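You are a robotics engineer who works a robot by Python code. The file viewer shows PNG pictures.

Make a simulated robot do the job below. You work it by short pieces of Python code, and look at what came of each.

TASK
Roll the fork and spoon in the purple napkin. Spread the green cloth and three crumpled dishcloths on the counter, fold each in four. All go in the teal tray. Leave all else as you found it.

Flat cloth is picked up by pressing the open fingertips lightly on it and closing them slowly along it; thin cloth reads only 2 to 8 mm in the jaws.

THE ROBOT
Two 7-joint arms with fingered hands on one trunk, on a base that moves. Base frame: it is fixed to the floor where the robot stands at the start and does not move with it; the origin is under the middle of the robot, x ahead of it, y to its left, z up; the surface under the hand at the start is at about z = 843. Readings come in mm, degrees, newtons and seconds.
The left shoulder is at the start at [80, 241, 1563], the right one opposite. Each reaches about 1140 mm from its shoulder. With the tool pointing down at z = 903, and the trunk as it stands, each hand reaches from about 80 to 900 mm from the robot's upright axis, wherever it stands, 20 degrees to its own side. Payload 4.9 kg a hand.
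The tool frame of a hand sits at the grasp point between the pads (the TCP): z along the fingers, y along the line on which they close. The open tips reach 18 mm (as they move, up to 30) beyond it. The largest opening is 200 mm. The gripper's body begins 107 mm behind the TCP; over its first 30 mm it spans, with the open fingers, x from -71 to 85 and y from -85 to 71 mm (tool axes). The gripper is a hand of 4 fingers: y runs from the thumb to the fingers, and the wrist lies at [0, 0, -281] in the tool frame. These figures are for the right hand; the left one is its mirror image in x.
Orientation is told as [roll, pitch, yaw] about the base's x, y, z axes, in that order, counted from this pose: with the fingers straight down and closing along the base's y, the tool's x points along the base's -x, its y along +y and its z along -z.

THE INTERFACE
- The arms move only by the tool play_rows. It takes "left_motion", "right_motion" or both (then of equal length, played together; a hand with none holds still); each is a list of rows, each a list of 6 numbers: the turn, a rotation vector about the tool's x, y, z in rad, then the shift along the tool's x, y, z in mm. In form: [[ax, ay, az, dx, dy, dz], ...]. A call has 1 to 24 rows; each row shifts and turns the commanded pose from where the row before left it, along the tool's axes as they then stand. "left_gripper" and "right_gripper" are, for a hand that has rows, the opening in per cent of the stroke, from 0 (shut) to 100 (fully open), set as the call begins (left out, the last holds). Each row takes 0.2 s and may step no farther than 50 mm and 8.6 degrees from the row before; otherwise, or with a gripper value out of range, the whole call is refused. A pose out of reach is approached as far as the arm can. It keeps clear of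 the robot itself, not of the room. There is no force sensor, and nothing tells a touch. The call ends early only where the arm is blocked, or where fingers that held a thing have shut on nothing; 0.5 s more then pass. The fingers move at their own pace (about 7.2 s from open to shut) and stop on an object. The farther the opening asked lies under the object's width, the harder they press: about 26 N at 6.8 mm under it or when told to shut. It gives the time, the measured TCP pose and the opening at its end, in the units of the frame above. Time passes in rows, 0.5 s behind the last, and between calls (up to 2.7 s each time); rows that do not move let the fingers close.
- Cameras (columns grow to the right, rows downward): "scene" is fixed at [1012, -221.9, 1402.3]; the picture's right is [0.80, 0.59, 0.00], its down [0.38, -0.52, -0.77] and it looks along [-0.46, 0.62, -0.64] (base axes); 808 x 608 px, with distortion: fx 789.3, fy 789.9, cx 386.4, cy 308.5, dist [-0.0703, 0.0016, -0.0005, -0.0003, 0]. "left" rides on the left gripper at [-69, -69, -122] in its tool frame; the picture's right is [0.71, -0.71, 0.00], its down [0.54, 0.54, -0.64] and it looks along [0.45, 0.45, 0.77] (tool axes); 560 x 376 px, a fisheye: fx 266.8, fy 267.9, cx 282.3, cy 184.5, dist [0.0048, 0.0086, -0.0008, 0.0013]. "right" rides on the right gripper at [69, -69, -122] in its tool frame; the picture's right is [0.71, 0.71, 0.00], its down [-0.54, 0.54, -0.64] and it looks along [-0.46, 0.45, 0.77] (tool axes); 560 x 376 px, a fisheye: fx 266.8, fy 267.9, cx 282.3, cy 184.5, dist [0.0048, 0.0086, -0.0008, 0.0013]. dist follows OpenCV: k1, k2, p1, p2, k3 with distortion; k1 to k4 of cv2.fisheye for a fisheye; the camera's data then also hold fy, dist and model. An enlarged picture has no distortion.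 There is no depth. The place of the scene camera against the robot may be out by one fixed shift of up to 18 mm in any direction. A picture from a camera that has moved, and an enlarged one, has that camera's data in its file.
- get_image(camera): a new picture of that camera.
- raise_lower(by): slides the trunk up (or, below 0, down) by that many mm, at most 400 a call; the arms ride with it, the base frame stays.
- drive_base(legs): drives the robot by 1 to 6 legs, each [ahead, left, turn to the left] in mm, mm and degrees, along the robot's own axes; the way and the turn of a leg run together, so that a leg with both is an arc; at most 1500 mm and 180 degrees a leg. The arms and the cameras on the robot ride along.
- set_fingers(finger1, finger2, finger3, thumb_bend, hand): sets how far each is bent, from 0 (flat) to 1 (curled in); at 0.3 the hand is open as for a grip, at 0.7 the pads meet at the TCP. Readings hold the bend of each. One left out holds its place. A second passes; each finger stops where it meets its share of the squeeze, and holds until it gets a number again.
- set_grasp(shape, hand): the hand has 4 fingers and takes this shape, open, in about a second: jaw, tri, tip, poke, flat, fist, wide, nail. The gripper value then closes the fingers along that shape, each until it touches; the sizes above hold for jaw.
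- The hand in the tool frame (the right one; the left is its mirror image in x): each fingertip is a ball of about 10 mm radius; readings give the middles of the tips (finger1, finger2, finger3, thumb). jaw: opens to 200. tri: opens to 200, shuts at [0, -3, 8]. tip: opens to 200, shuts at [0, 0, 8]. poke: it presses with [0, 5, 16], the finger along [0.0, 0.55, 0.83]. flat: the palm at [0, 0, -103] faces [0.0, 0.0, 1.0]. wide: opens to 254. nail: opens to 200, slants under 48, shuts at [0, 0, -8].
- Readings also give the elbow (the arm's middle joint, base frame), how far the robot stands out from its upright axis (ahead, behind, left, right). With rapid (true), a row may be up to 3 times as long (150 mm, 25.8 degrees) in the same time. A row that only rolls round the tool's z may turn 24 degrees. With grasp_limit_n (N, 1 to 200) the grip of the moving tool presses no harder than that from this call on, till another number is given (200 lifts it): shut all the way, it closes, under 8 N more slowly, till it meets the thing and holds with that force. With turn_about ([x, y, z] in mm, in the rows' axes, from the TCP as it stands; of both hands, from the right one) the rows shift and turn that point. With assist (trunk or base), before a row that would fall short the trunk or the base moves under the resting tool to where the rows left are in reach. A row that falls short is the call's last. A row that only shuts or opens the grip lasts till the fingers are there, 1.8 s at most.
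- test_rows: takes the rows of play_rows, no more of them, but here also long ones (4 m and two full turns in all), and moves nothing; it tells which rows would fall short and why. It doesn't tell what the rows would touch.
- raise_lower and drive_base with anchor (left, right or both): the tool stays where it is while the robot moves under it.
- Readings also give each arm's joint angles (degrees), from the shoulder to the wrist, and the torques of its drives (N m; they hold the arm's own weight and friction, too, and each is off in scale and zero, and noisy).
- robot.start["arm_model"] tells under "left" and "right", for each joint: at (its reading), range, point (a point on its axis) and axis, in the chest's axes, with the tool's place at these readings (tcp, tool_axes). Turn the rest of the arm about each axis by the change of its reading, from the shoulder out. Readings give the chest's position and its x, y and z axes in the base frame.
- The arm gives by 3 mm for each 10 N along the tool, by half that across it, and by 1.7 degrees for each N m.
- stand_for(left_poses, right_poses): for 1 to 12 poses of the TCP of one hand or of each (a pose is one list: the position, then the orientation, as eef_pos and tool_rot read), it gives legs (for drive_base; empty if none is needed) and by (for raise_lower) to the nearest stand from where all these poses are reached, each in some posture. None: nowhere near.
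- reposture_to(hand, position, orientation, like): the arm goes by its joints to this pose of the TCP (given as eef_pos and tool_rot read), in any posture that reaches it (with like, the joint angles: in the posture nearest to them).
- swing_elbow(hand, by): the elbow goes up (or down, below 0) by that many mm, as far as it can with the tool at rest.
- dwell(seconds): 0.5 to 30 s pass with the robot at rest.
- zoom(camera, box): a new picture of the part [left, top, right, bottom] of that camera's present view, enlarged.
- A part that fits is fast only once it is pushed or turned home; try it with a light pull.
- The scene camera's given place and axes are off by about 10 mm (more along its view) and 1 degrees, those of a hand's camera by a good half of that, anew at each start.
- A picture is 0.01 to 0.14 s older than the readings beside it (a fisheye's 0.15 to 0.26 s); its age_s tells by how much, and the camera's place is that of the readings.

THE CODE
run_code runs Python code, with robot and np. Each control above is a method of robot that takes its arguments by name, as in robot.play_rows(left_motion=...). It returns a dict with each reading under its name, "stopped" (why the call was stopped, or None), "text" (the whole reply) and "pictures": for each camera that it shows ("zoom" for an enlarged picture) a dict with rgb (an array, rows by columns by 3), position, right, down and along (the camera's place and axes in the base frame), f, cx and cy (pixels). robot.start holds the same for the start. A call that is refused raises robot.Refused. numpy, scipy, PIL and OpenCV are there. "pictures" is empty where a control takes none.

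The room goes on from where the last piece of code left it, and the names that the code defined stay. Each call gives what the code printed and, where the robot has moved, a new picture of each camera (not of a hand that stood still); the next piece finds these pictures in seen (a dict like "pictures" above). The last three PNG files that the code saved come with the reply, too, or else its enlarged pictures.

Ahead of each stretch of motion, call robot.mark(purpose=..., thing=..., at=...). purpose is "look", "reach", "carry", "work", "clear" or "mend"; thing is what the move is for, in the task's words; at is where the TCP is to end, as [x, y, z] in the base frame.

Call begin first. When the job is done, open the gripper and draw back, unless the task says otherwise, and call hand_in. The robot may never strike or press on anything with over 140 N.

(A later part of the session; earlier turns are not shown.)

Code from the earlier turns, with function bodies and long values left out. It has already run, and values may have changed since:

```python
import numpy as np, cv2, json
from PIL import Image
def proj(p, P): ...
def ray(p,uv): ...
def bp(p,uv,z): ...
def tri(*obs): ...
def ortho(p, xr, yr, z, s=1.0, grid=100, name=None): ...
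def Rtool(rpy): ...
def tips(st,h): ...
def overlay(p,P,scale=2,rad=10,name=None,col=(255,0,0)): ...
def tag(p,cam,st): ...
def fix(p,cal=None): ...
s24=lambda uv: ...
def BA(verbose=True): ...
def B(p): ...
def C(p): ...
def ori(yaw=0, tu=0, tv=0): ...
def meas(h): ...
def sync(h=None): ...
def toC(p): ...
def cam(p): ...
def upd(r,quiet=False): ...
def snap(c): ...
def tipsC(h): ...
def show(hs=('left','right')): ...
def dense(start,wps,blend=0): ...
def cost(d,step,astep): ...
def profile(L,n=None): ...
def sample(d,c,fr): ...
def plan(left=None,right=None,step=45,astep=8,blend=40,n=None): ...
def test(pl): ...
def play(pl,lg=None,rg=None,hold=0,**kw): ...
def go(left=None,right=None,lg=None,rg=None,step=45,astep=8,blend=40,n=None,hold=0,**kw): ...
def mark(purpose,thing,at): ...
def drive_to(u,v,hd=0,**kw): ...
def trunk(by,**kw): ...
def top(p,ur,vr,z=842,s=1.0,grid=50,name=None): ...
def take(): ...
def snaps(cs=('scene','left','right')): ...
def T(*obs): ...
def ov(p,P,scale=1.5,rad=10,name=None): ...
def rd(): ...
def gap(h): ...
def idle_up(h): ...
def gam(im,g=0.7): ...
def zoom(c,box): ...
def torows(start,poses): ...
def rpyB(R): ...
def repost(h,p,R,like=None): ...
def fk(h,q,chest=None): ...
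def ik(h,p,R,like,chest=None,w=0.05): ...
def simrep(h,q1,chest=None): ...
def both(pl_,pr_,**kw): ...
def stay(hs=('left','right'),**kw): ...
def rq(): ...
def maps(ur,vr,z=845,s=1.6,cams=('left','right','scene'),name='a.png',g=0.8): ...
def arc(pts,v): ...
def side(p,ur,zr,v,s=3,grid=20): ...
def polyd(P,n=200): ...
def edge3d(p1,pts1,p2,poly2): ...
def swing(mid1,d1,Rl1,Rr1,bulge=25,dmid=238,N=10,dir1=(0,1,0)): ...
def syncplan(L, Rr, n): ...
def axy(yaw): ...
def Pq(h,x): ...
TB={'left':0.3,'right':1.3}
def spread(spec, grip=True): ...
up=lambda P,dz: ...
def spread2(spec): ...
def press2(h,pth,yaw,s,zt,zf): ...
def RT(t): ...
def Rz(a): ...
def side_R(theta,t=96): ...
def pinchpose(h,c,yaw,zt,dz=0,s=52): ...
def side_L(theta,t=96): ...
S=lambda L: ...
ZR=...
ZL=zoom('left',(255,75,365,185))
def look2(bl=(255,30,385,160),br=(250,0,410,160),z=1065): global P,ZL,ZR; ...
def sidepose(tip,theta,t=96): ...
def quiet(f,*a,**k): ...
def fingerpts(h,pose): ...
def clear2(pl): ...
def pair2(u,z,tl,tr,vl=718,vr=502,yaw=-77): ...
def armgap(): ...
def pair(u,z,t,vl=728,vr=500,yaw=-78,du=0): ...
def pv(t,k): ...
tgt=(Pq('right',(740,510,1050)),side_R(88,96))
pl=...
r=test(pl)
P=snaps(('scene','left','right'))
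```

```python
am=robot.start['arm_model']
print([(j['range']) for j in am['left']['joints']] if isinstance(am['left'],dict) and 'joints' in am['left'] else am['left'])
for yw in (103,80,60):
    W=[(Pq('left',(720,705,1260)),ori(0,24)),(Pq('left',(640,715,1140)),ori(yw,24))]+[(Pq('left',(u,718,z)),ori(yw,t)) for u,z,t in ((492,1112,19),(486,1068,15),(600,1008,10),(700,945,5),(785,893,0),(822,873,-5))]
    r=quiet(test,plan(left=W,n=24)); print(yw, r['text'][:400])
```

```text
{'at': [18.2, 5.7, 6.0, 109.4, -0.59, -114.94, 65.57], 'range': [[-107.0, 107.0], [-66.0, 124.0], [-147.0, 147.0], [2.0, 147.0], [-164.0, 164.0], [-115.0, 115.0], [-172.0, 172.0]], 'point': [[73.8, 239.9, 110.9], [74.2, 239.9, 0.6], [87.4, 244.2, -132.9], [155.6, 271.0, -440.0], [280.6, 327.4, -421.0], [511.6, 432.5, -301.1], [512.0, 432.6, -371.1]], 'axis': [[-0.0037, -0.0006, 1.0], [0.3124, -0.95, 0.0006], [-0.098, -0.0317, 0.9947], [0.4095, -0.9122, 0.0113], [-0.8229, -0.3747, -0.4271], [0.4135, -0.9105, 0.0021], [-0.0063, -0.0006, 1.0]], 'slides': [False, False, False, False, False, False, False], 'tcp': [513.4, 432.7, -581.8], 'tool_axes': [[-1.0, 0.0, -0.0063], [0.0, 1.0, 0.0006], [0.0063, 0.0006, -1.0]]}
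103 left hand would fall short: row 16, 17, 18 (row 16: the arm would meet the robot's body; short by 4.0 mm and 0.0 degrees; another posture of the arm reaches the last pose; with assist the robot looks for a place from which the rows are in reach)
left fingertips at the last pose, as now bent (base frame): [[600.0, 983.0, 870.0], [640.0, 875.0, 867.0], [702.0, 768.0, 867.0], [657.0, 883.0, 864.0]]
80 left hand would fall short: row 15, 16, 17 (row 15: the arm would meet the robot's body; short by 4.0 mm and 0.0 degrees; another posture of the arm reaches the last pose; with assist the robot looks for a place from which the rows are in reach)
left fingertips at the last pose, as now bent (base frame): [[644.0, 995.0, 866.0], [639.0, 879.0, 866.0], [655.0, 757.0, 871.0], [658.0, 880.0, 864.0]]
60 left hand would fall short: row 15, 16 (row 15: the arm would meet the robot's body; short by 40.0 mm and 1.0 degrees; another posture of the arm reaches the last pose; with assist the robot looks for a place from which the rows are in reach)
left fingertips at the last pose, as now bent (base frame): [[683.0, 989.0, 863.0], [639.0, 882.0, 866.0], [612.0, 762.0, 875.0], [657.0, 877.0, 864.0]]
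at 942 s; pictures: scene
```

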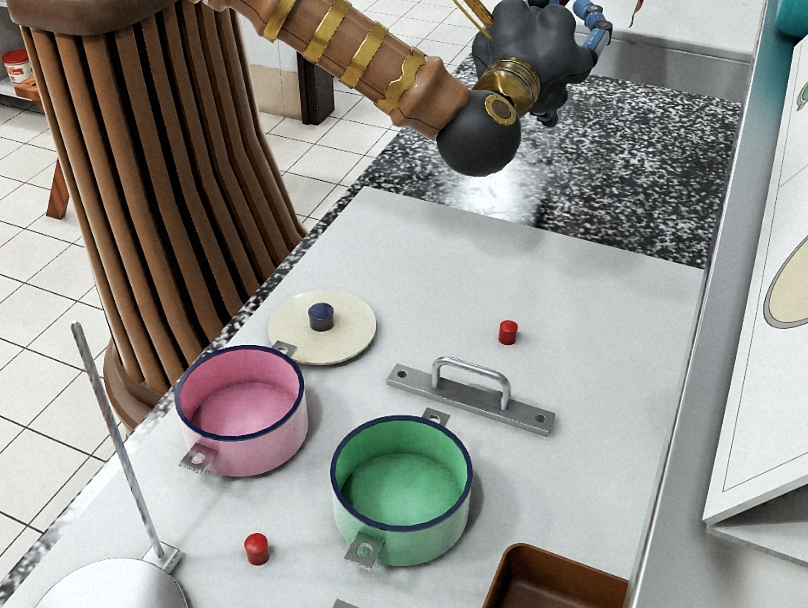

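```python
pl=plan(left=[(Pq('left',(755,700,1292)),ori(-15,24))],n=7)
r=quiet(test,pl);print(r['text'][:200])
if 'short' not in r['text']:
    mark('work','orange dishcloth',(755,700,1292)); play(pl,hold=2)
show()
look2(bl=(240,0,420,180),br=(230,0,420,190))
```

```text
every row is in reach
left fingertips at the last pose, as now bent (base frame): [[694.0, 840.0, 1332.0], [590.0, 858.0, 1286.0], [475.0, 855.0, 1240.0], [590.0, 839.0, 1283.0]]
left tcp [ 756.3  699.6 1292.5] err [-0.7 -1.1  0.1] 0.3 w 0.0 tip q [-78.7, 21.0, 76.5, 135.8, -21.6, -113.4, 60.4] elbow [ 338.  615. 1274.]
right tcp [ 739.6  510.1 1051.5] err [ 0.1 -0.7  1.2] 0.4 w 17.8 tip q [53.0, 21.8, -80.6, 51.5, 128.4, -81.1, -34.4] elbow [ 401.  178. 1275.]
t 943.6 base [186. 534.] -0.5 chest z 1687.5
[ 667.  387. 1105.] [ 751.  622. 1415.]
at 944 s; pictures: scene, left, a.png, b.png, c.png
```

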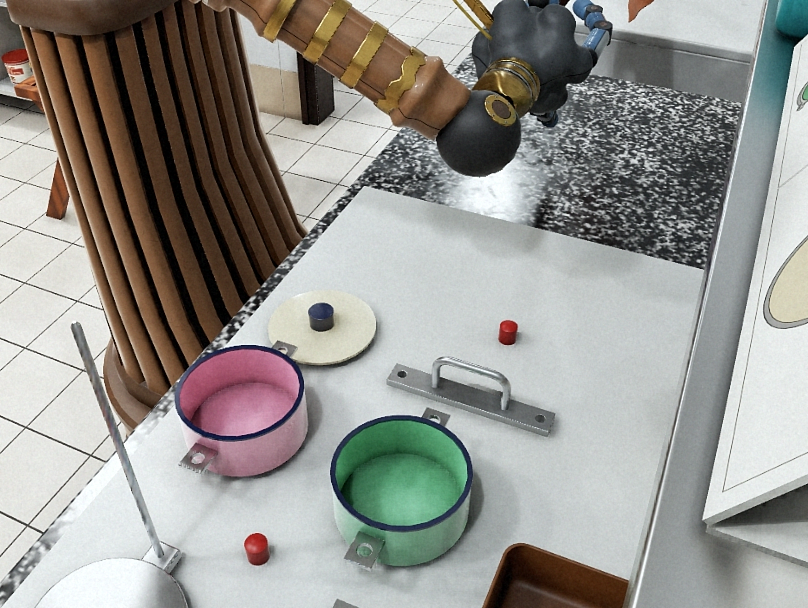

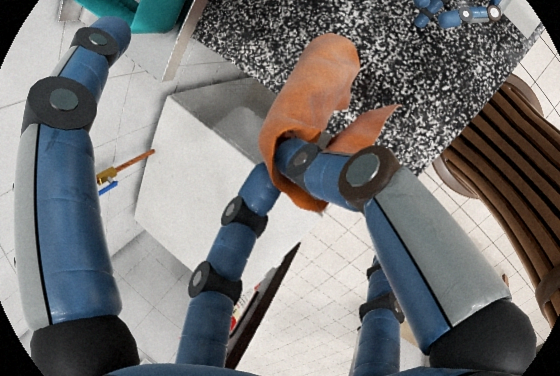

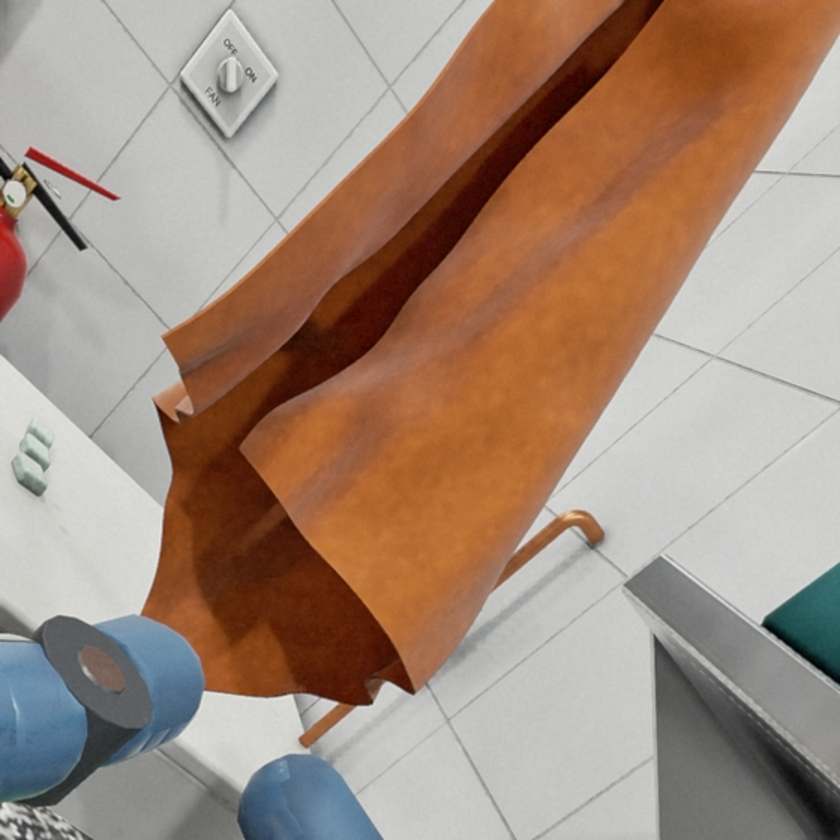

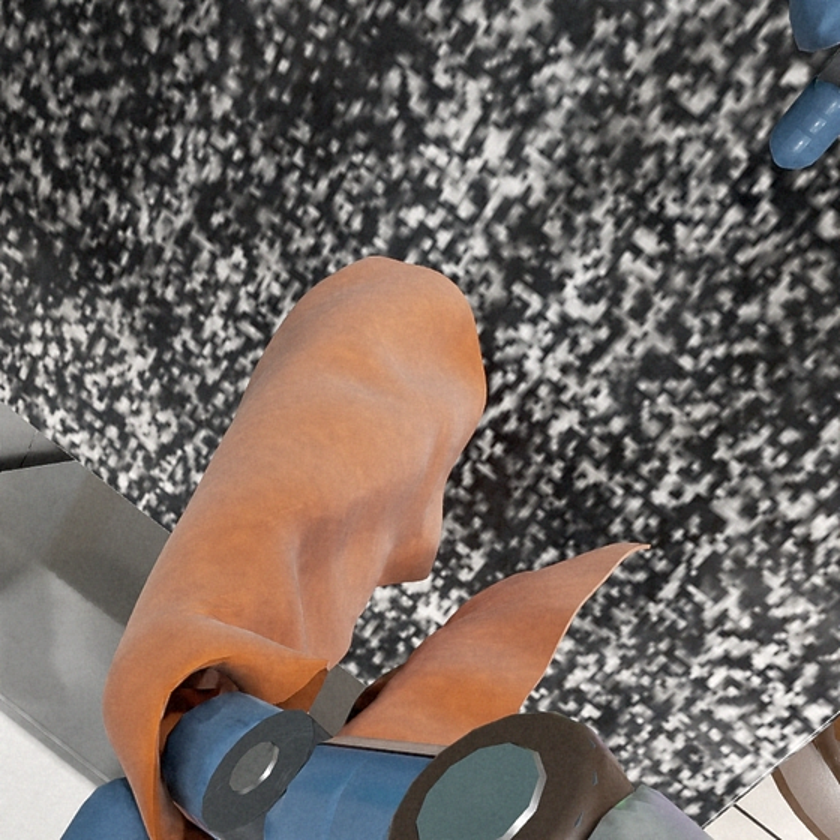

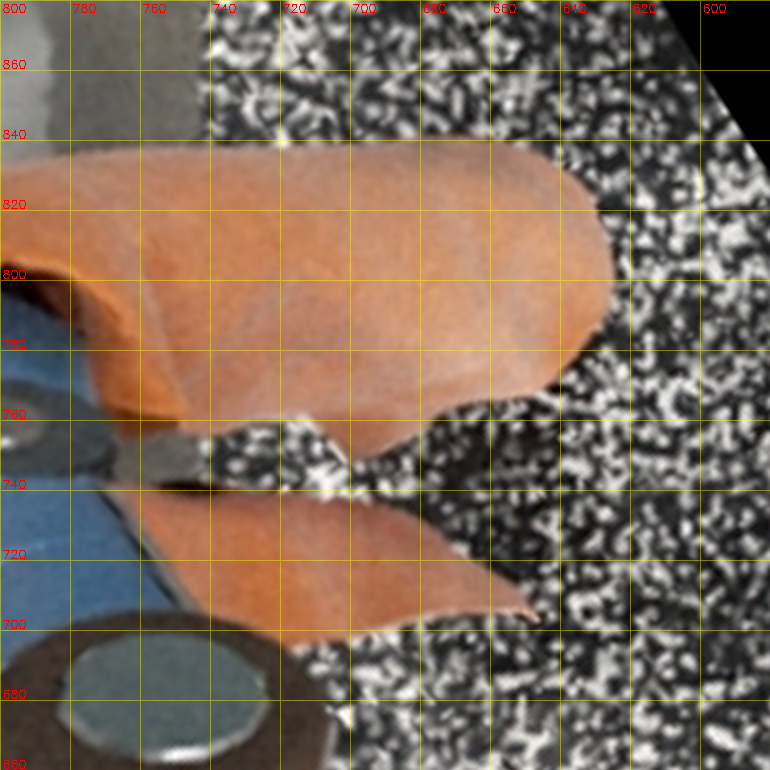

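```python
s=1/1.5
X,r=T((ZR,(163*s,337*s)),(ZL,(649*s,546*s)));print(X.round(1),r)
X,r=T((ZR,(240*s,450*s)),(ZL,(428*s,578*s)));print(X.round(1),r)
print('free edge')
E=edge3d(ZR,[(215*s,300*s),(290*s,232*s),(410*s,112*s)],ZL,np.array([(649,546),(610,572),(570,620),(540,680),(520,715)])*s)
print('lower edge')
E2=edge3d(ZR,[(175*s,365*s),(183*s,385*s),(193*s,415*s)],ZL,np.array([(649,546),(615,543),(570,560),(520,573),(470,598),(430,635),(390,675)])*s)
Z1=zoom('right',(245,60,305,120));Z2=zoom('left',(345,95,405,155))
Image.fromarray(gam(Z1['rgb'],0.8)).resize((840,840)).save('a.png');Image.fromarray(gam(Z2['rgb'],0.9)).resize((840,840)).save('b.png')
```

```text
[ 704.1  646.6 1081.8] [2.7 2.7]
[ 752.6  696.  1070.5] [3.2 3.2]
free edge
(143.33333333333331, 200.0) [ 709.2  655.5 1096.9] [2.7 2.7]
(193.33333333333331, 154.66666666666666) [ 712.5  654.4 1120.9] [2.2 2.2]
(273.3333333333333, 74.66666666666666) [ 715.8  650.3 1156.5] [0.7 0.7]
lower edge
(116.66666666666666, 243.33333333333331) [ 716.8  664.5 1076.9] [0. 0.]
(122.0, 256.66666666666663) [ 723.8  673.9 1073.7] [0.1 0.1]
(128.66666666666666, 276.66666666666663) [ 734.9  693.9 1067.6] [1.5 1.5]
at 945 s; pictures: a.png, b.png
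```

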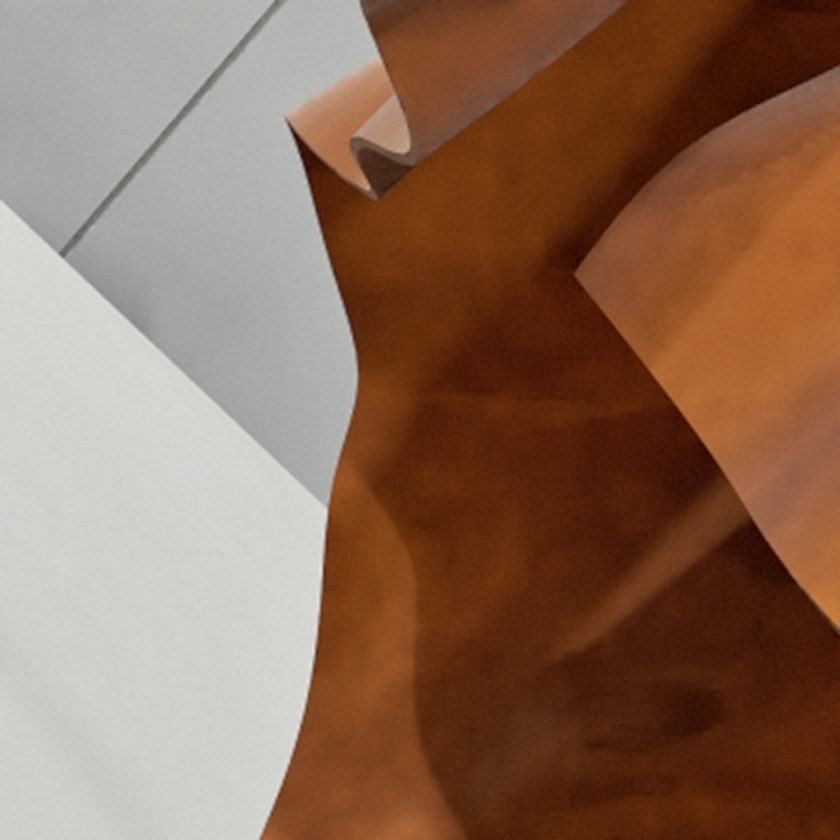

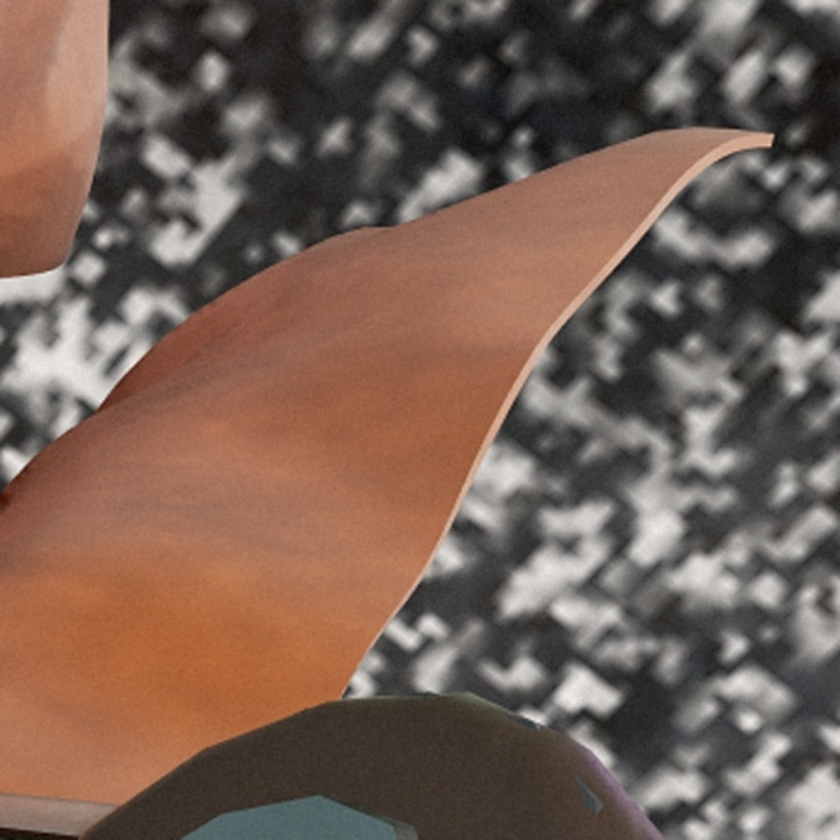

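```python
th=62
dv=np.array([np.cos(np.radians(th)),np.sin(np.radians(th)),0])
tgt=np.array([715.5,665,1091.])
W=[sidepose(tgt-75*dv,th),sidepose(tgt-38*dv,th)]
pl=plan(right=W,blend=30,n=9)
r=quiet(test,plan(right=W+[sidepose(tgt,th)]));print(r['text'][:300])
if 'short' not in r['text']:
    mark('reach','orange dishcloth',tgt); play(pl,hold=1)
    show()
    P=snaps(('left','right'))
    ZR=zoom('right',(220,70,360,210));ZL=zoom('left',(340,50,470,180))
    Image.fromarray(gam(ZR['rgb'],0.8)).resize((840,840)).save('a.png');Image.fromarray(gam(ZL['rgb'],0.9)).resize((840,840)).save('b.png')
```

```text
every row is in reach
right fingertips at the last pose, as now bent (base frame): [[542.0, 768.0, 1236.0], [571.0, 799.0, 1093.0], [553.0, 799.0, 945.0], [535.0, 809.0, 1093.0]]
left tcp [ 756.2  701.1 1292.3] err [-0.8  0.4 -0.1] 0.3 w 0.0 tip q [-78.5, 21.1, 76.3, 135.7, -21.7, -113.3, 60.2] elbow [ 339.  615. 1274.]
right tcp [ 693.5  624.3 1091.1] err [ 0.  -0.9  0.6] 0.5 w 17.8 tip q [73.6, -31.1, -43.5, 83.4, 74.1, -88.6, -29.0] elbow [ 235.  497. 1289.]
t 948.8 base [186. 534.] -0.5 chest z 1687.6
at 949 s; pictures: scene, right, a.png, b.png
```

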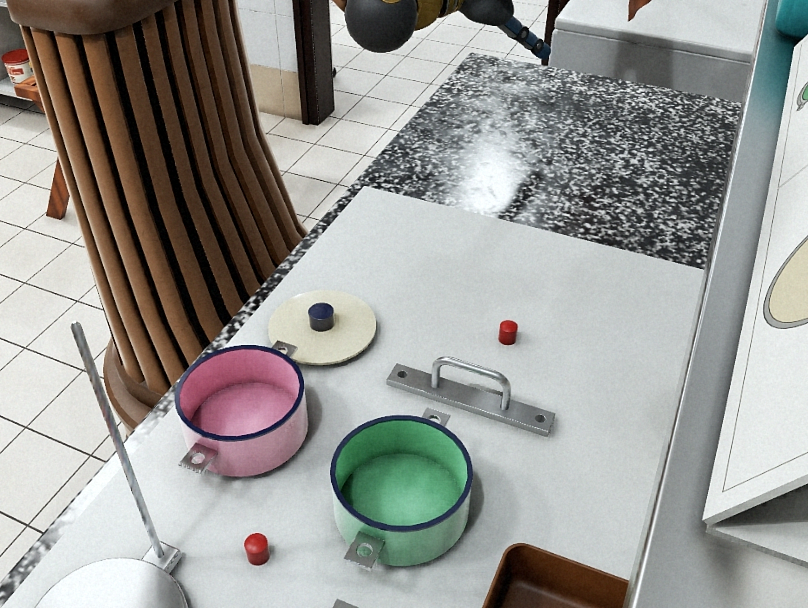

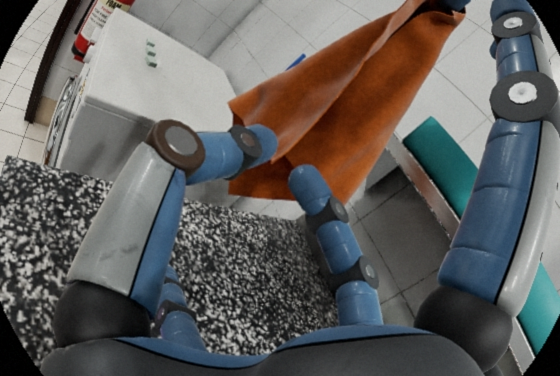

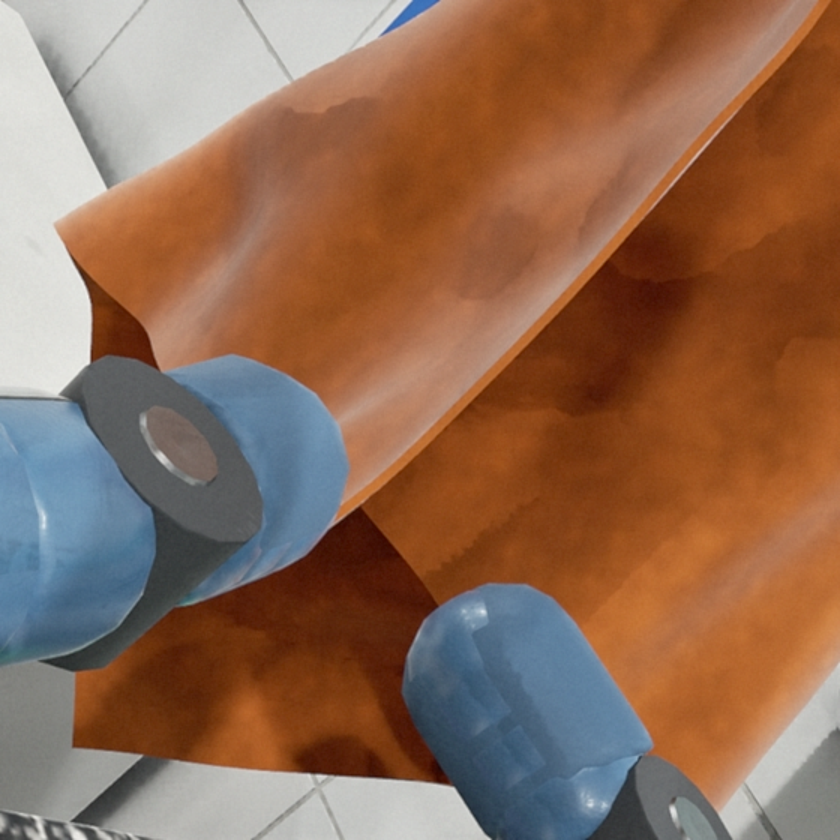

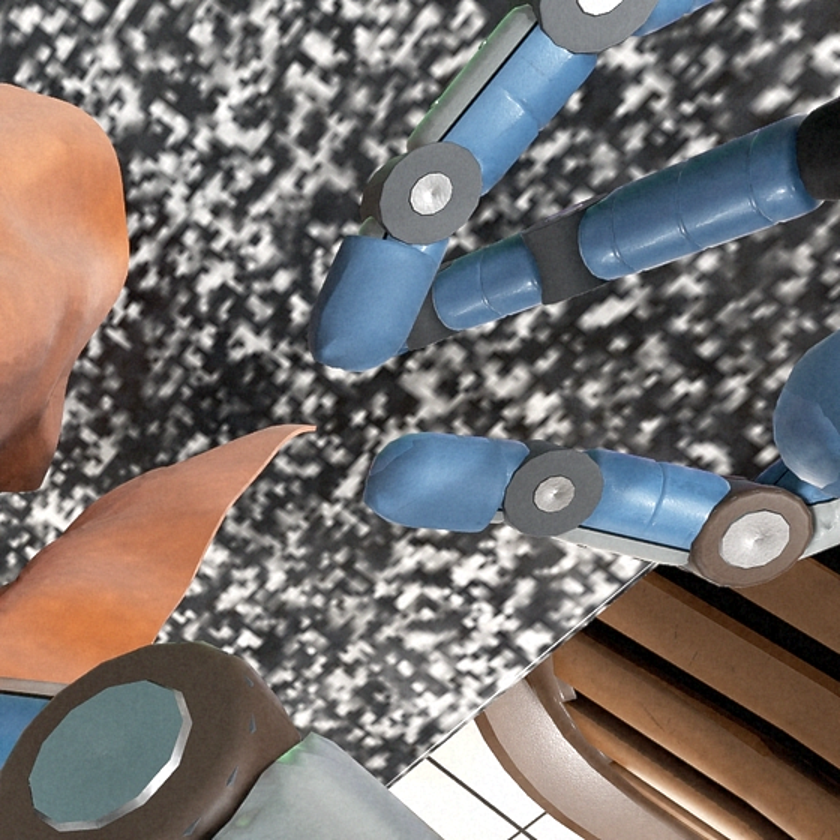

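```python
mark('reach','orange dishcloth',tgt)
go(right=[sidepose(tgt+np.array([-1,0,0]),th)],n=4)
ZR=zoom('right',(220,70,360,210));ZL=zoom('left',(340,50,470,180))
Image.fromarray(gam(ZR['rgb'],0.8)).resize((840,840)).save('a.png');Image.fromarray(gam(ZL['rgb'],0.9)).resize((840,840)).save('b.png');show()
```

```text
left tcp [ 756.1  701.1 1292.2] err [-0.9  0.4 -0.2] 0.3 w 0.0 tip q [-78.5, 21.1, 76.3, 135.7, -21.7, -113.3, 60.2] elbow [ 339.  615. 1274.]
right tcp [ 710.3  657.9 1091.3] err [ 0.1 -0.9  0.8] 0.5 w 17.8 tip q [74.1, -30.4, -48.9, 80.7, 75.1, -83.5, -29.6] elbow [ 240.  496. 1288.]
t 950.5 base [186. 534.] -0.5 chest z 1687.2
at 951 s; pictures: scene, right, a.png, b.png
```

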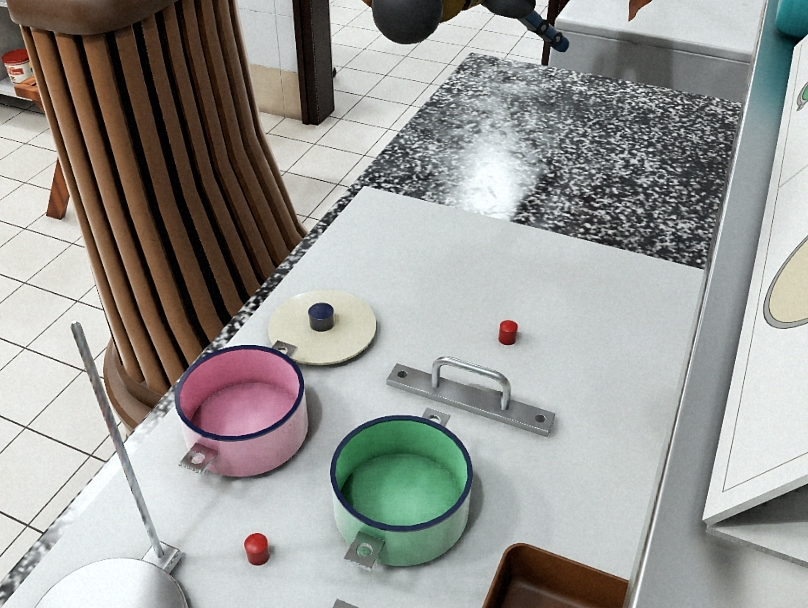

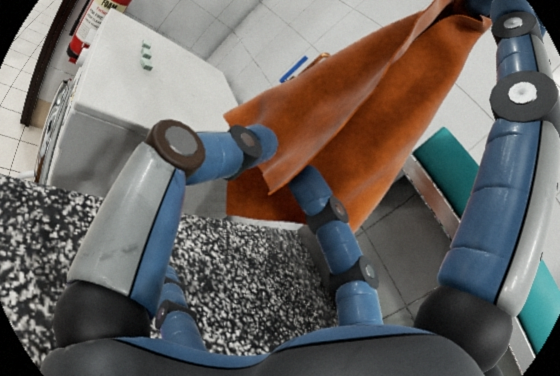

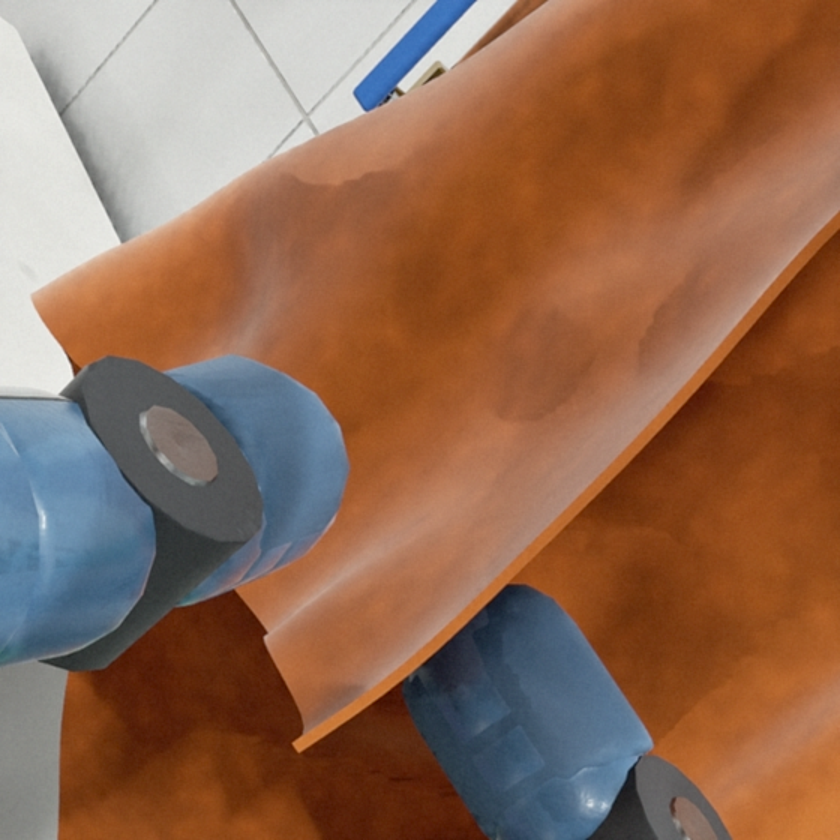

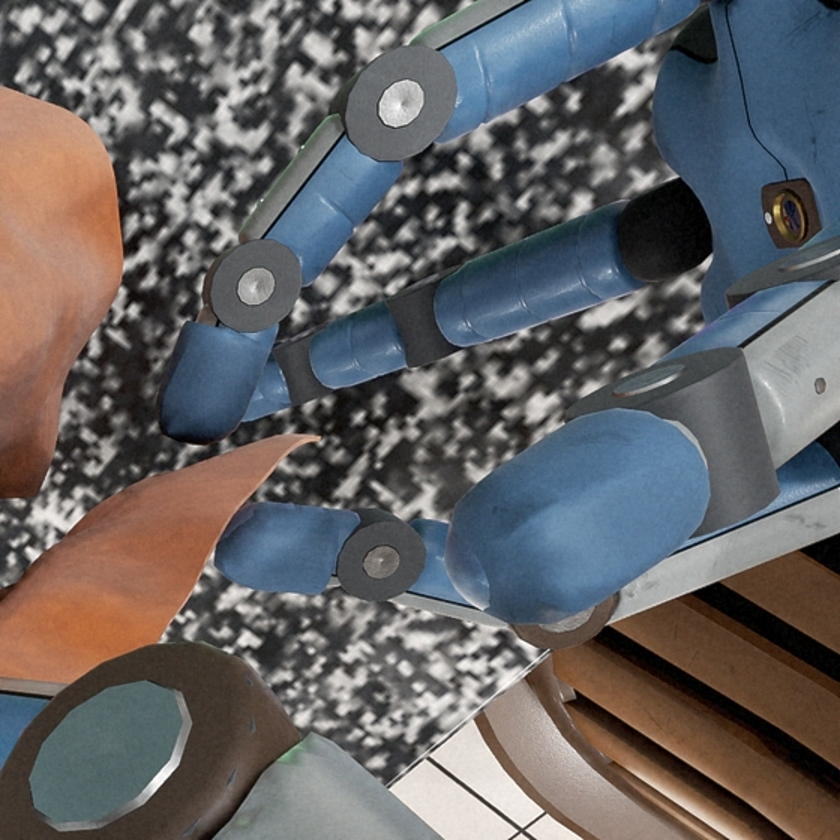

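```python
stay(('right',),rg=0,grasp_limit_n=12)
print(gap('right'),gap('left'))
ZR=zoom('right',(220,70,360,210));ZL=zoom('left',(340,50,470,180))
Image.fromarray(gam(ZR['rgb'],0.8)).resize((840,840)).save('a.png');Image.fromarray(gam(ZL['rgb'],0.9)).resize((840,840)).save('b.png');show()
print(np.linalg.norm(tipsC('left')[1]+tipsC('left')[3]-tipsC('right')[1]-tipsC('right')[3])/2)
```

```text
17.7 18.8
left tcp [ 756.2  701.2 1292.2] err [-0.8  0.5 -0.2] 0.3 w 0.0 tip q [-78.5, 21.1, 76.3, 135.7, -21.7, -113.3, 60.2] elbow [ 339.  615. 1274.]
right tcp [ 710.2  657.9 1091.2] err [-0.  -0.9  0.7] 0.5 w 0.0 tip q [74.1, -30.4, -48.8, 80.8, 75.1, -83.5, -29.6] elbow [ 240.  496. 1288.]
t 952.2 base [186. 534.] -0.5 chest z 1687.2
200.103235630118
at 952 s; pictures: scene, right, a.png, b.png
```

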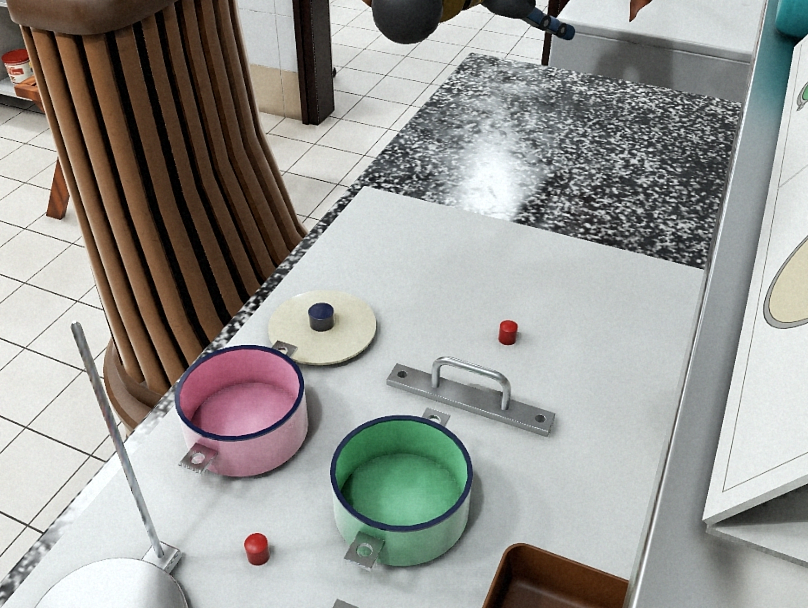

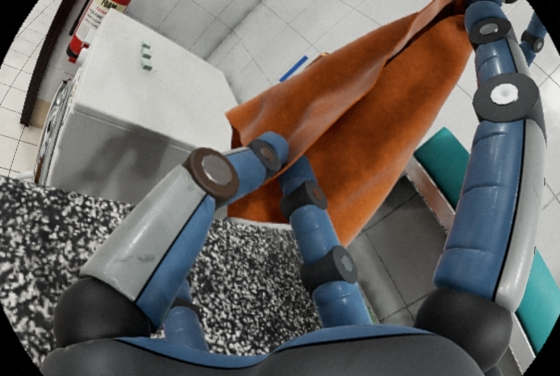

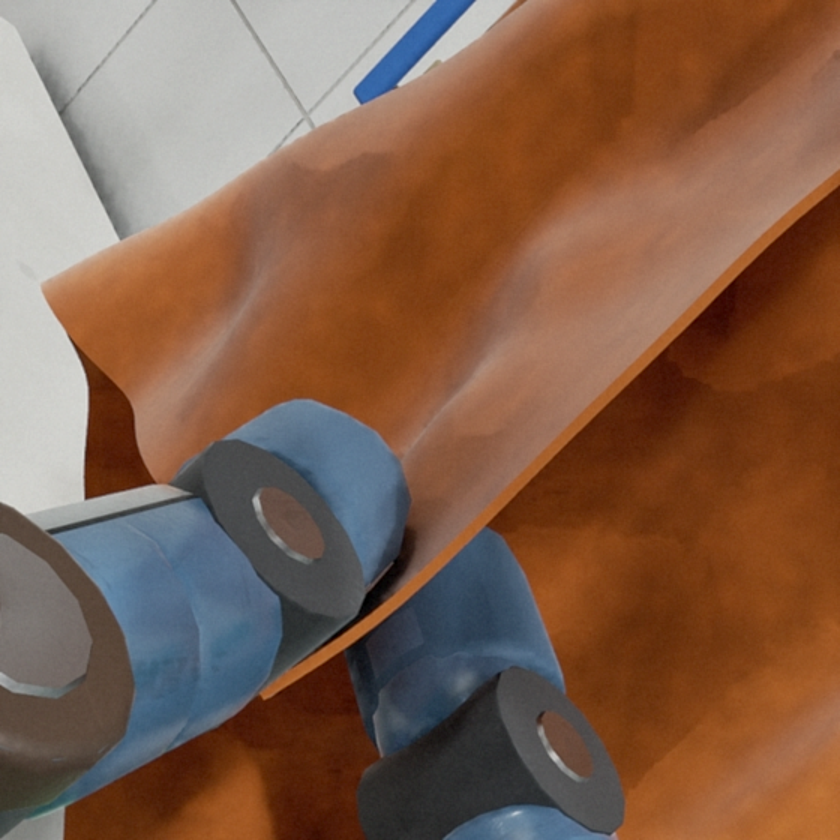

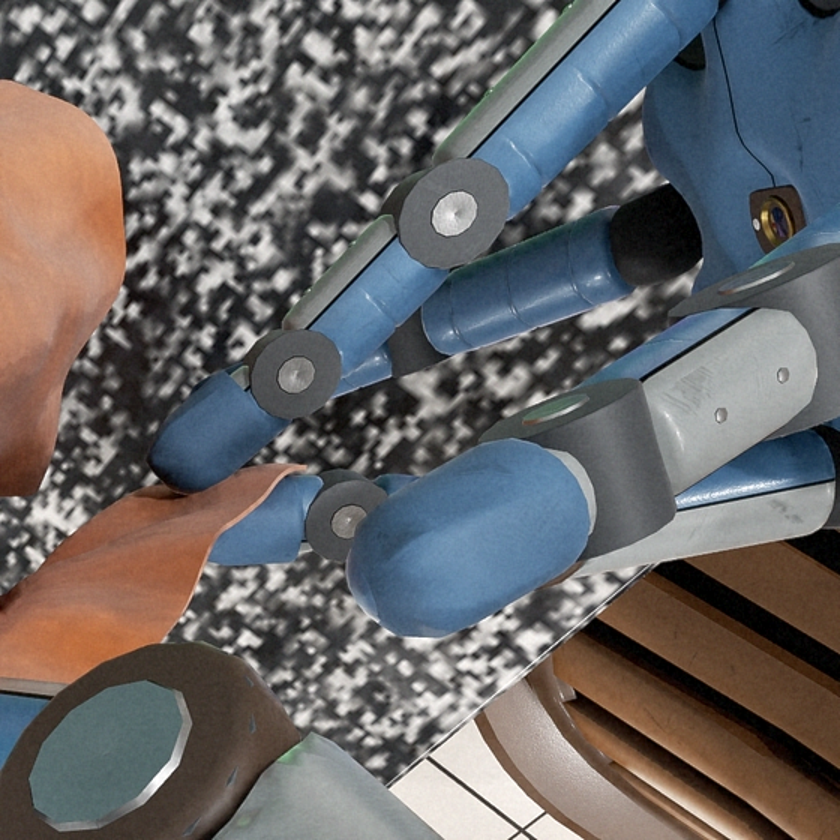

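```python
for yl,bul in ((103,25),(103,45),(95,25),(110,25)):
    L,Rr=swing((625,610,1130),206,ori(yl,22),ori(-77,22),bulge=bul,dmid=200)
    pl=syncplan(L,Rr,26)
    r=quiet(test,pl);print(yl,bul,r['text'][:330].replace('\n',' | '));print(clear2(pl))
```

```text
103 25 left hand would fall short: row 13, 14, 15, 16, 17, 18, 19, 20, 21, 22, 23 (row 13: the arm would meet the other arm; short by 3.0 mm and 2.0 degrees; another posture of the arm reaches the last pose; with assist the robot looks for a place from which the rows are in reach) | left fingertips at the last pose, as now bent (base fra
[95. 92. 89. 85. 80. 75. 70. 64. 58. 52. 45. 36. 28. 20. 11.  5.  4. 10.
 16. 22. 28. 33. 37. 41. 44. 47.]
103 45 left hand would fall short: row 15, 16, 17, 18, 19, 20, 21, 22 (row 15: the arm would meet the other arm; short by 13.0 mm and 5.0 degrees; another posture of the arm reaches the last pose; with assist the robot looks for a place from which the rows are in reach) | left fingertips at the last pose, as now bent (base frame): [[407.
[95. 92. 89. 85. 80. 75. 70. 64. 58. 52. 45. 36. 28. 20. 11.  5.  4. 10.
 16. 22. 28. 33. 37. 41. 44. 47.]
95 25 left hand would fall short: row 13, 14, 15, 16, 17, 18, 19, 20, 21, 22 (row 13: the arm would meet the other arm; short by 3.0 mm and 2.0 degrees; another posture of the arm reaches the last pose; with assist the robot looks for a place from which the rows are in reach) | left fingertips at the last pose, as now bent (base frame):
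[96. 93. 90. 86. 82. 77. 72. 67. 62. 56. 50. 42. 35. 28. 20. 14.  8.  2.
  5. 10. 15. 20. 24. 27. 30. 33.]
110 25 left hand would fall short: row 13, 14, 15, 16, 17, 18, 19, 20, 21, 22 (row 13: the arm would meet the other arm; short by 4.0 mm and 2.0 degrees; another posture of the arm reaches the last pose; with assist the robot looks for a place from which the rows are in reach) | left fingertips at the last pose, as now bent (base frame):
[95. 92. 88. 84. 79. 74. 68. 62. 56. 48. 40. 31. 22. 13.  5.  4. 13. 20.
 27. 33. 39. 44. 49. 53. 56. 59.]
at 952 s; pictures: scene
```

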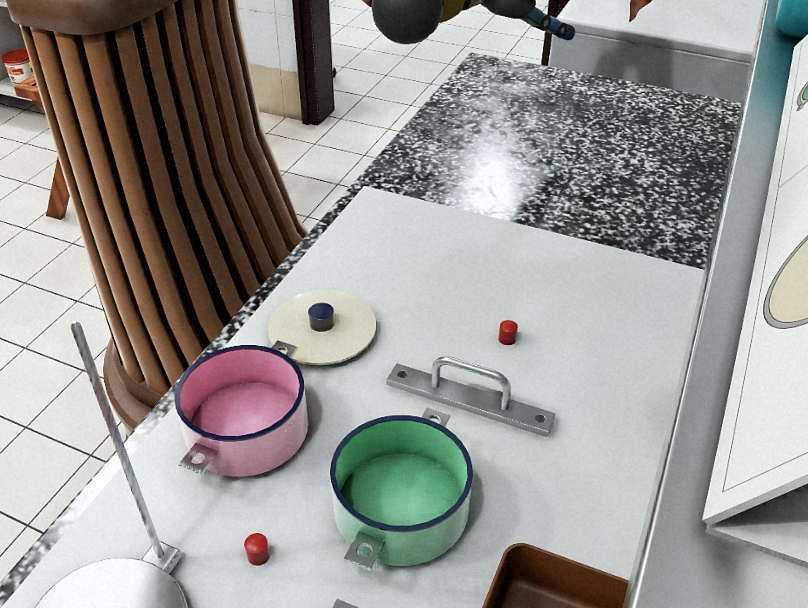

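```python
def pair3(u,z,tl,tr,vl=714,vr=506,yl=76,yr=-104):
    return (Pq('left',(u,vl,z)),ori(yl,tl,0)),(Pq('right',(u,vr,z)),ori(yr,tr,0))
for yl,yr,bul in ((76,-104,25),(76,-104,45),(70,-98,25),(65,-90,25)):
    L,Rr=swing((625,610,1130),206,ori(yl,22),ori(yr,22),bulge=bul,dmid=200)
    pl=syncplan(L,Rr,24)
    r=quiet(test,pl);print(yl,yr,bul,r['text'][:230].replace('\n',' | '));print(clear2(pl))
    path=[pair3(u,z,t,t,yl=yl,yr=yr) for u,z,t in ((500,1112,15),(494,1068,12),(600,1008,9),(700,945,5),(785,893,0),(822,873,-5))]
    pl2={'left':pl['left'][::2]+[p[0] for p in path],'right':pl['right'][::2]+[p[1] for p in path]}
    r=quiet(test,pl2);print('   ',r['text'][:530].replace('\n',' | '))
```

```text
76 -104 25 left hand would fall short: row 13, 14, 15, 16 (row 13: the arm would meet the other arm; short by 10.0 mm and 4.0 degrees; another posture of the arm reaches the last pose; with assist the robot looks for a place from which the r
[97. 95. 94. 92. 90. 89. 86. 84. 82. 80. 77. 74. 72. 69. 67. 65. 62. 60.
 58. 56. 54. 53. 51. 50.]
    left hand would fall short: row 7, 8, 9, 13, 14 (row 7: the arm would meet the other arm; short by 9.0 mm and 4.0 degrees; another posture of the arm reaches the last pose; with assist the robot looks for a place from which the rows are in reach) | left fingertips at the last pose, as now bent (base frame): [[653.0, 991.0, 865.0], [640.0, 877.0, 866.0], [647.0, 753.0, 872.0], [659.0, 875.0, 864.0]] | right fingertips at the last pose, as now bent (base frame): [[697.0, 802.0, 874.0], [700.0, 671.0, 863.0], [690.0, 543.0, 878.0],
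76 -104 45 left hand would fall short: row 14, 15, 16, 17 (row 14: the arm would meet the other arm; short by 8.0 mm and 3.0 degrees; another posture of the arm reaches the last pose; with assist the robot looks for a place from which the ro
[97. 95. 94. 92. 90. 89. 86. 84. 82. 80. 77. 74. 72. 69. 67. 65. 62. 60.
 58. 56. 54. 53. 51. 50.]
    left hand would fall short: row 8, 9, 13, 14 (row 8: the arm would meet the other arm; short by 22.0 mm and 8.0 degrees; another posture of the arm reaches the last pose; with assist the robot looks for a place from which the rows are in reach) | left fingertips at the last pose, as now bent (base frame): [[653.0, 991.0, 865.0], [640.0, 877.0, 866.0], [647.0, 753.0, 872.0], [659.0, 875.0, 864.0]] | right fingertips at the last pose, as now bent (base frame): [[697.0, 801.0, 874.0], [700.0, 671.0, 863.0], [690.0, 543.0, 878.0], [
70 -98 25 left hand would fall short: row 13, 14, 15, 16 (row 13: the arm would meet the other arm; short by 9.0 mm and 3.0 degrees; another posture of the arm reaches the last pose; with assist the robot looks for a place from which the ro
[97. 95. 94. 92. 90. 88. 86. 84. 81. 79. 77. 74. 71. 69. 67. 65. 62. 60.
 58. 56. 54. 53. 51. 50.]
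    left hand would fall short: row 7, 8, 9, 13, 14 (row 7: the arm would meet the other arm; short by 9.0 mm and 4.0 degrees; another posture of the arm reaches the last pose; with assist the robot looks for a place from which the rows are in reach) | left fingertips at the last pose, as now bent (base frame): [[665.0, 990.0, 864.0], [640.0, 878.0, 866.0], [634.0, 754.0, 873.0], [659.0, 875.0, 864.0]] | right fingertips at the last pose, as now bent (base frame): [[683.0, 801.0, 875.0], [700.0, 672.0, 863.0], [704.0, 543.0, 877.0],
65 -90 25 left hand would fall short: row 13, 14, 15, 16, 17, 18, 19 (row 13: the arm would meet the other arm; short by 9.0 mm and 3.0 degrees; another posture of the arm reaches the last pose; with assist the robot looks for a place from 
[97. 95. 94. 92. 89. 87. 84. 82. 79. 76. 74. 71. 68. 65. 62. 60. 58. 56.
 53. 51. 49. 47. 46. 45.]
    left hand would fall short: row 7, 8, 9, 10, 13, 14 (row 7: the arm would meet the other arm; short by 8.0 mm and 3.0 degrees; another posture of the arm reaches the last pose; with assist the robot looks for a place from which the rows are in reach) | left fingertips at the last pose, as now bent (base frame): [[675.0, 988.0, 864.0], [640.0, 879.0, 866.0], [623.0, 756.0, 874.0], [658.0, 874.0, 864.0]] | right fingertips at the last pose, as now bent (base frame): [[665.0, 798.0, 876.0], [700.0, 673.0, 863.0], [721.0, 545.0, 876
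at 952 s; pictures: scene
```

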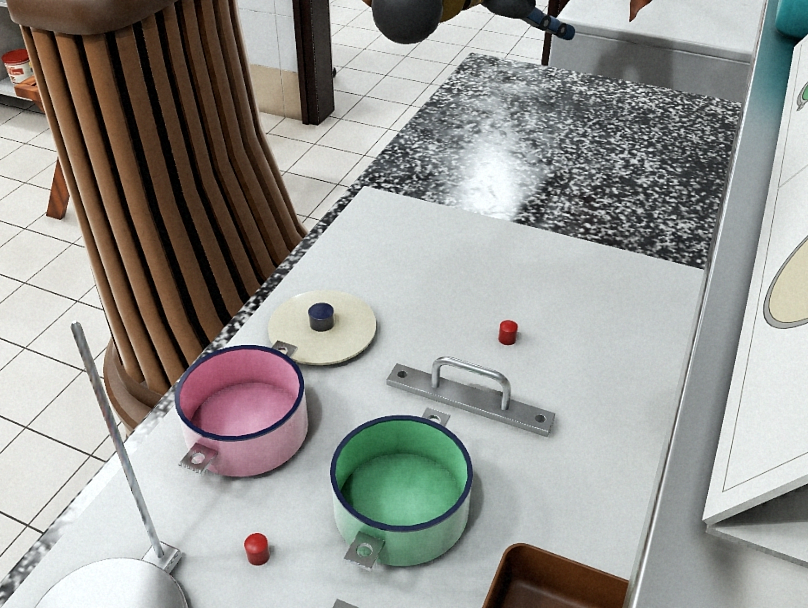

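```python
L,Rr=swing((625,610,1130),206,ori(76,22),ori(-104,22),bulge=25,dmid=199)
SW=syncplan(L,Rr,24)
A={h:SW[h][:11] for h in SW}
r=quiet(test,A);print(r['text'][:200])
if 'short' not in r['text']:
    mark('work','orange dishcloth',(625,713,1130));play(A)
    show();print(gap('left'),gap('right'),armgap())
    Bq={h:SW[h][11:] for h in SW};r=quiet(test,Bq);print(r['text'][:600])
```

```text
every row is in reach
left fingertips at the last pose, as now bent (base frame): [[611.0, 925.0, 1297.0], [524.0, 864.0, 1252.0], [440.0, 782.0, 1213.0], [535.0, 849.0, 1254.0]]
right fingertips at t
left tcp [ 698.5  721.2 1261.5] err [-1.6 -0.3  0.2] 0.4 w 0.0 tip q [-101.4, 22.1, 102.7, 141.2, -20.6, -110.2, 97.1] elbow [ 274.  609. 1270.]
right tcp [ 666.2  573.1 1124.5] err [-0.9 -0.9  1.1] 0.4 w 0.0 tip q [9.0, -24.9, -17.6, 120.6, 40.2, -60.6, 16.0] elbow [ 116.  329. 1266.]
t 958.3 base [186. 534.] -0.5 chest z 1687.9
18.8 17.7 260
every row is in reach
left fingertips at the last pose, as now bent (base frame): [[456.0, 945.0, 1142.0], [446.0, 832.0, 1126.0], [453.0, 708.0, 1122.0], [464.0, 830.0, 1132.0]]
right fingertips at the last pose, as now bent (base frame): [[500.0, 744.0, 1143.0], [509.0, 629.0, 1130.0], [498.0, 514.0, 1122.0], [493.0, 629.0, 1125.0]]
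at 958 s; pictures: scene, right, left
```

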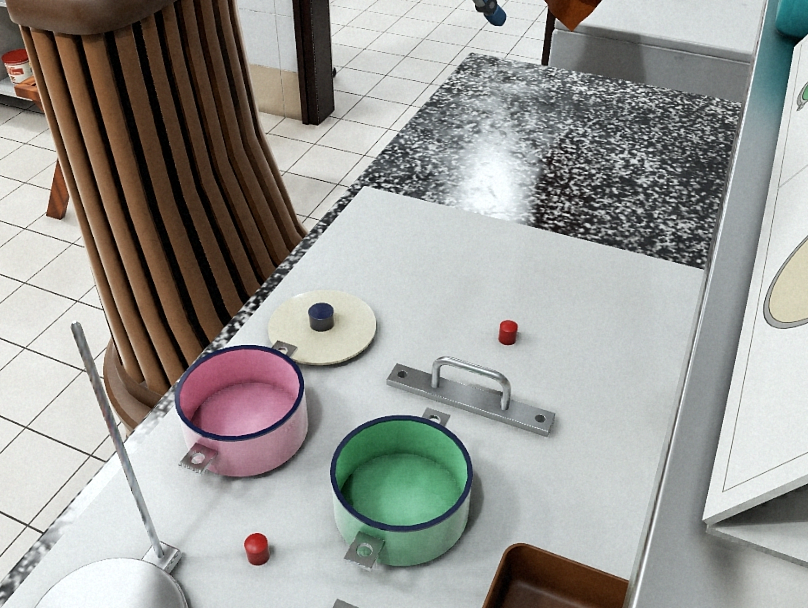

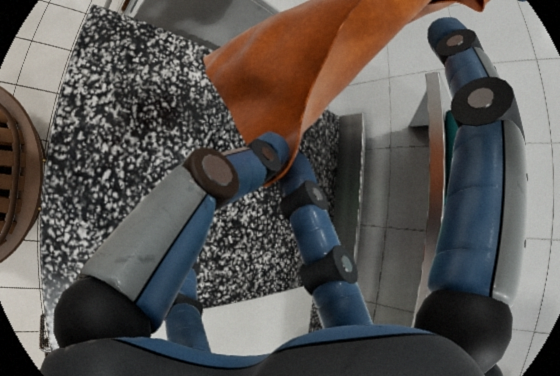

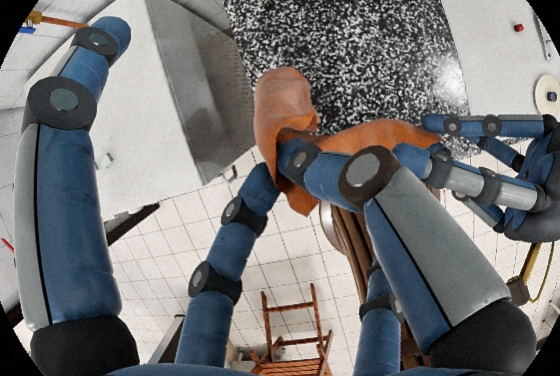

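```python
mark('work','orange dishcloth',(625,713,1130));play(Bq,hold=1)
show();print(gap('left'),gap('right'),armgap())
P=snaps(('left','right'))
Image.fromarray(gam(P['left']['rgb'],0.9)).resize((1120,752)).save('a.png')
Image.fromarray(gam(P['right']['rgb'],0.9)).resize((1120,752)).save('b.png')
```

```text
left tcp [ 620.6  712.1 1137.2] err [-1.4 -0.9 -0.2] 0.1 w 0.0 tip q [-83.9, 73.0, 136.5, 138.2, -20.8, -68.6, 91.5] elbow [ 338.  360. 1528.]
right tcp [ 620.4  505.3 1138.8] err [-1.6 -1.7  1.4] 0.4 w 0.0 tip q [-0.4, -15.9, -34.0, 130.6, -20.6, -96.8, 39.4] elbow [ 175.  315. 1248.]
t 963.9 base [186. 534.] -0.5 chest z 1687.5
18.8 17.7 107
at 964 s; pictures: scene, right, left, a.png, b.png
```

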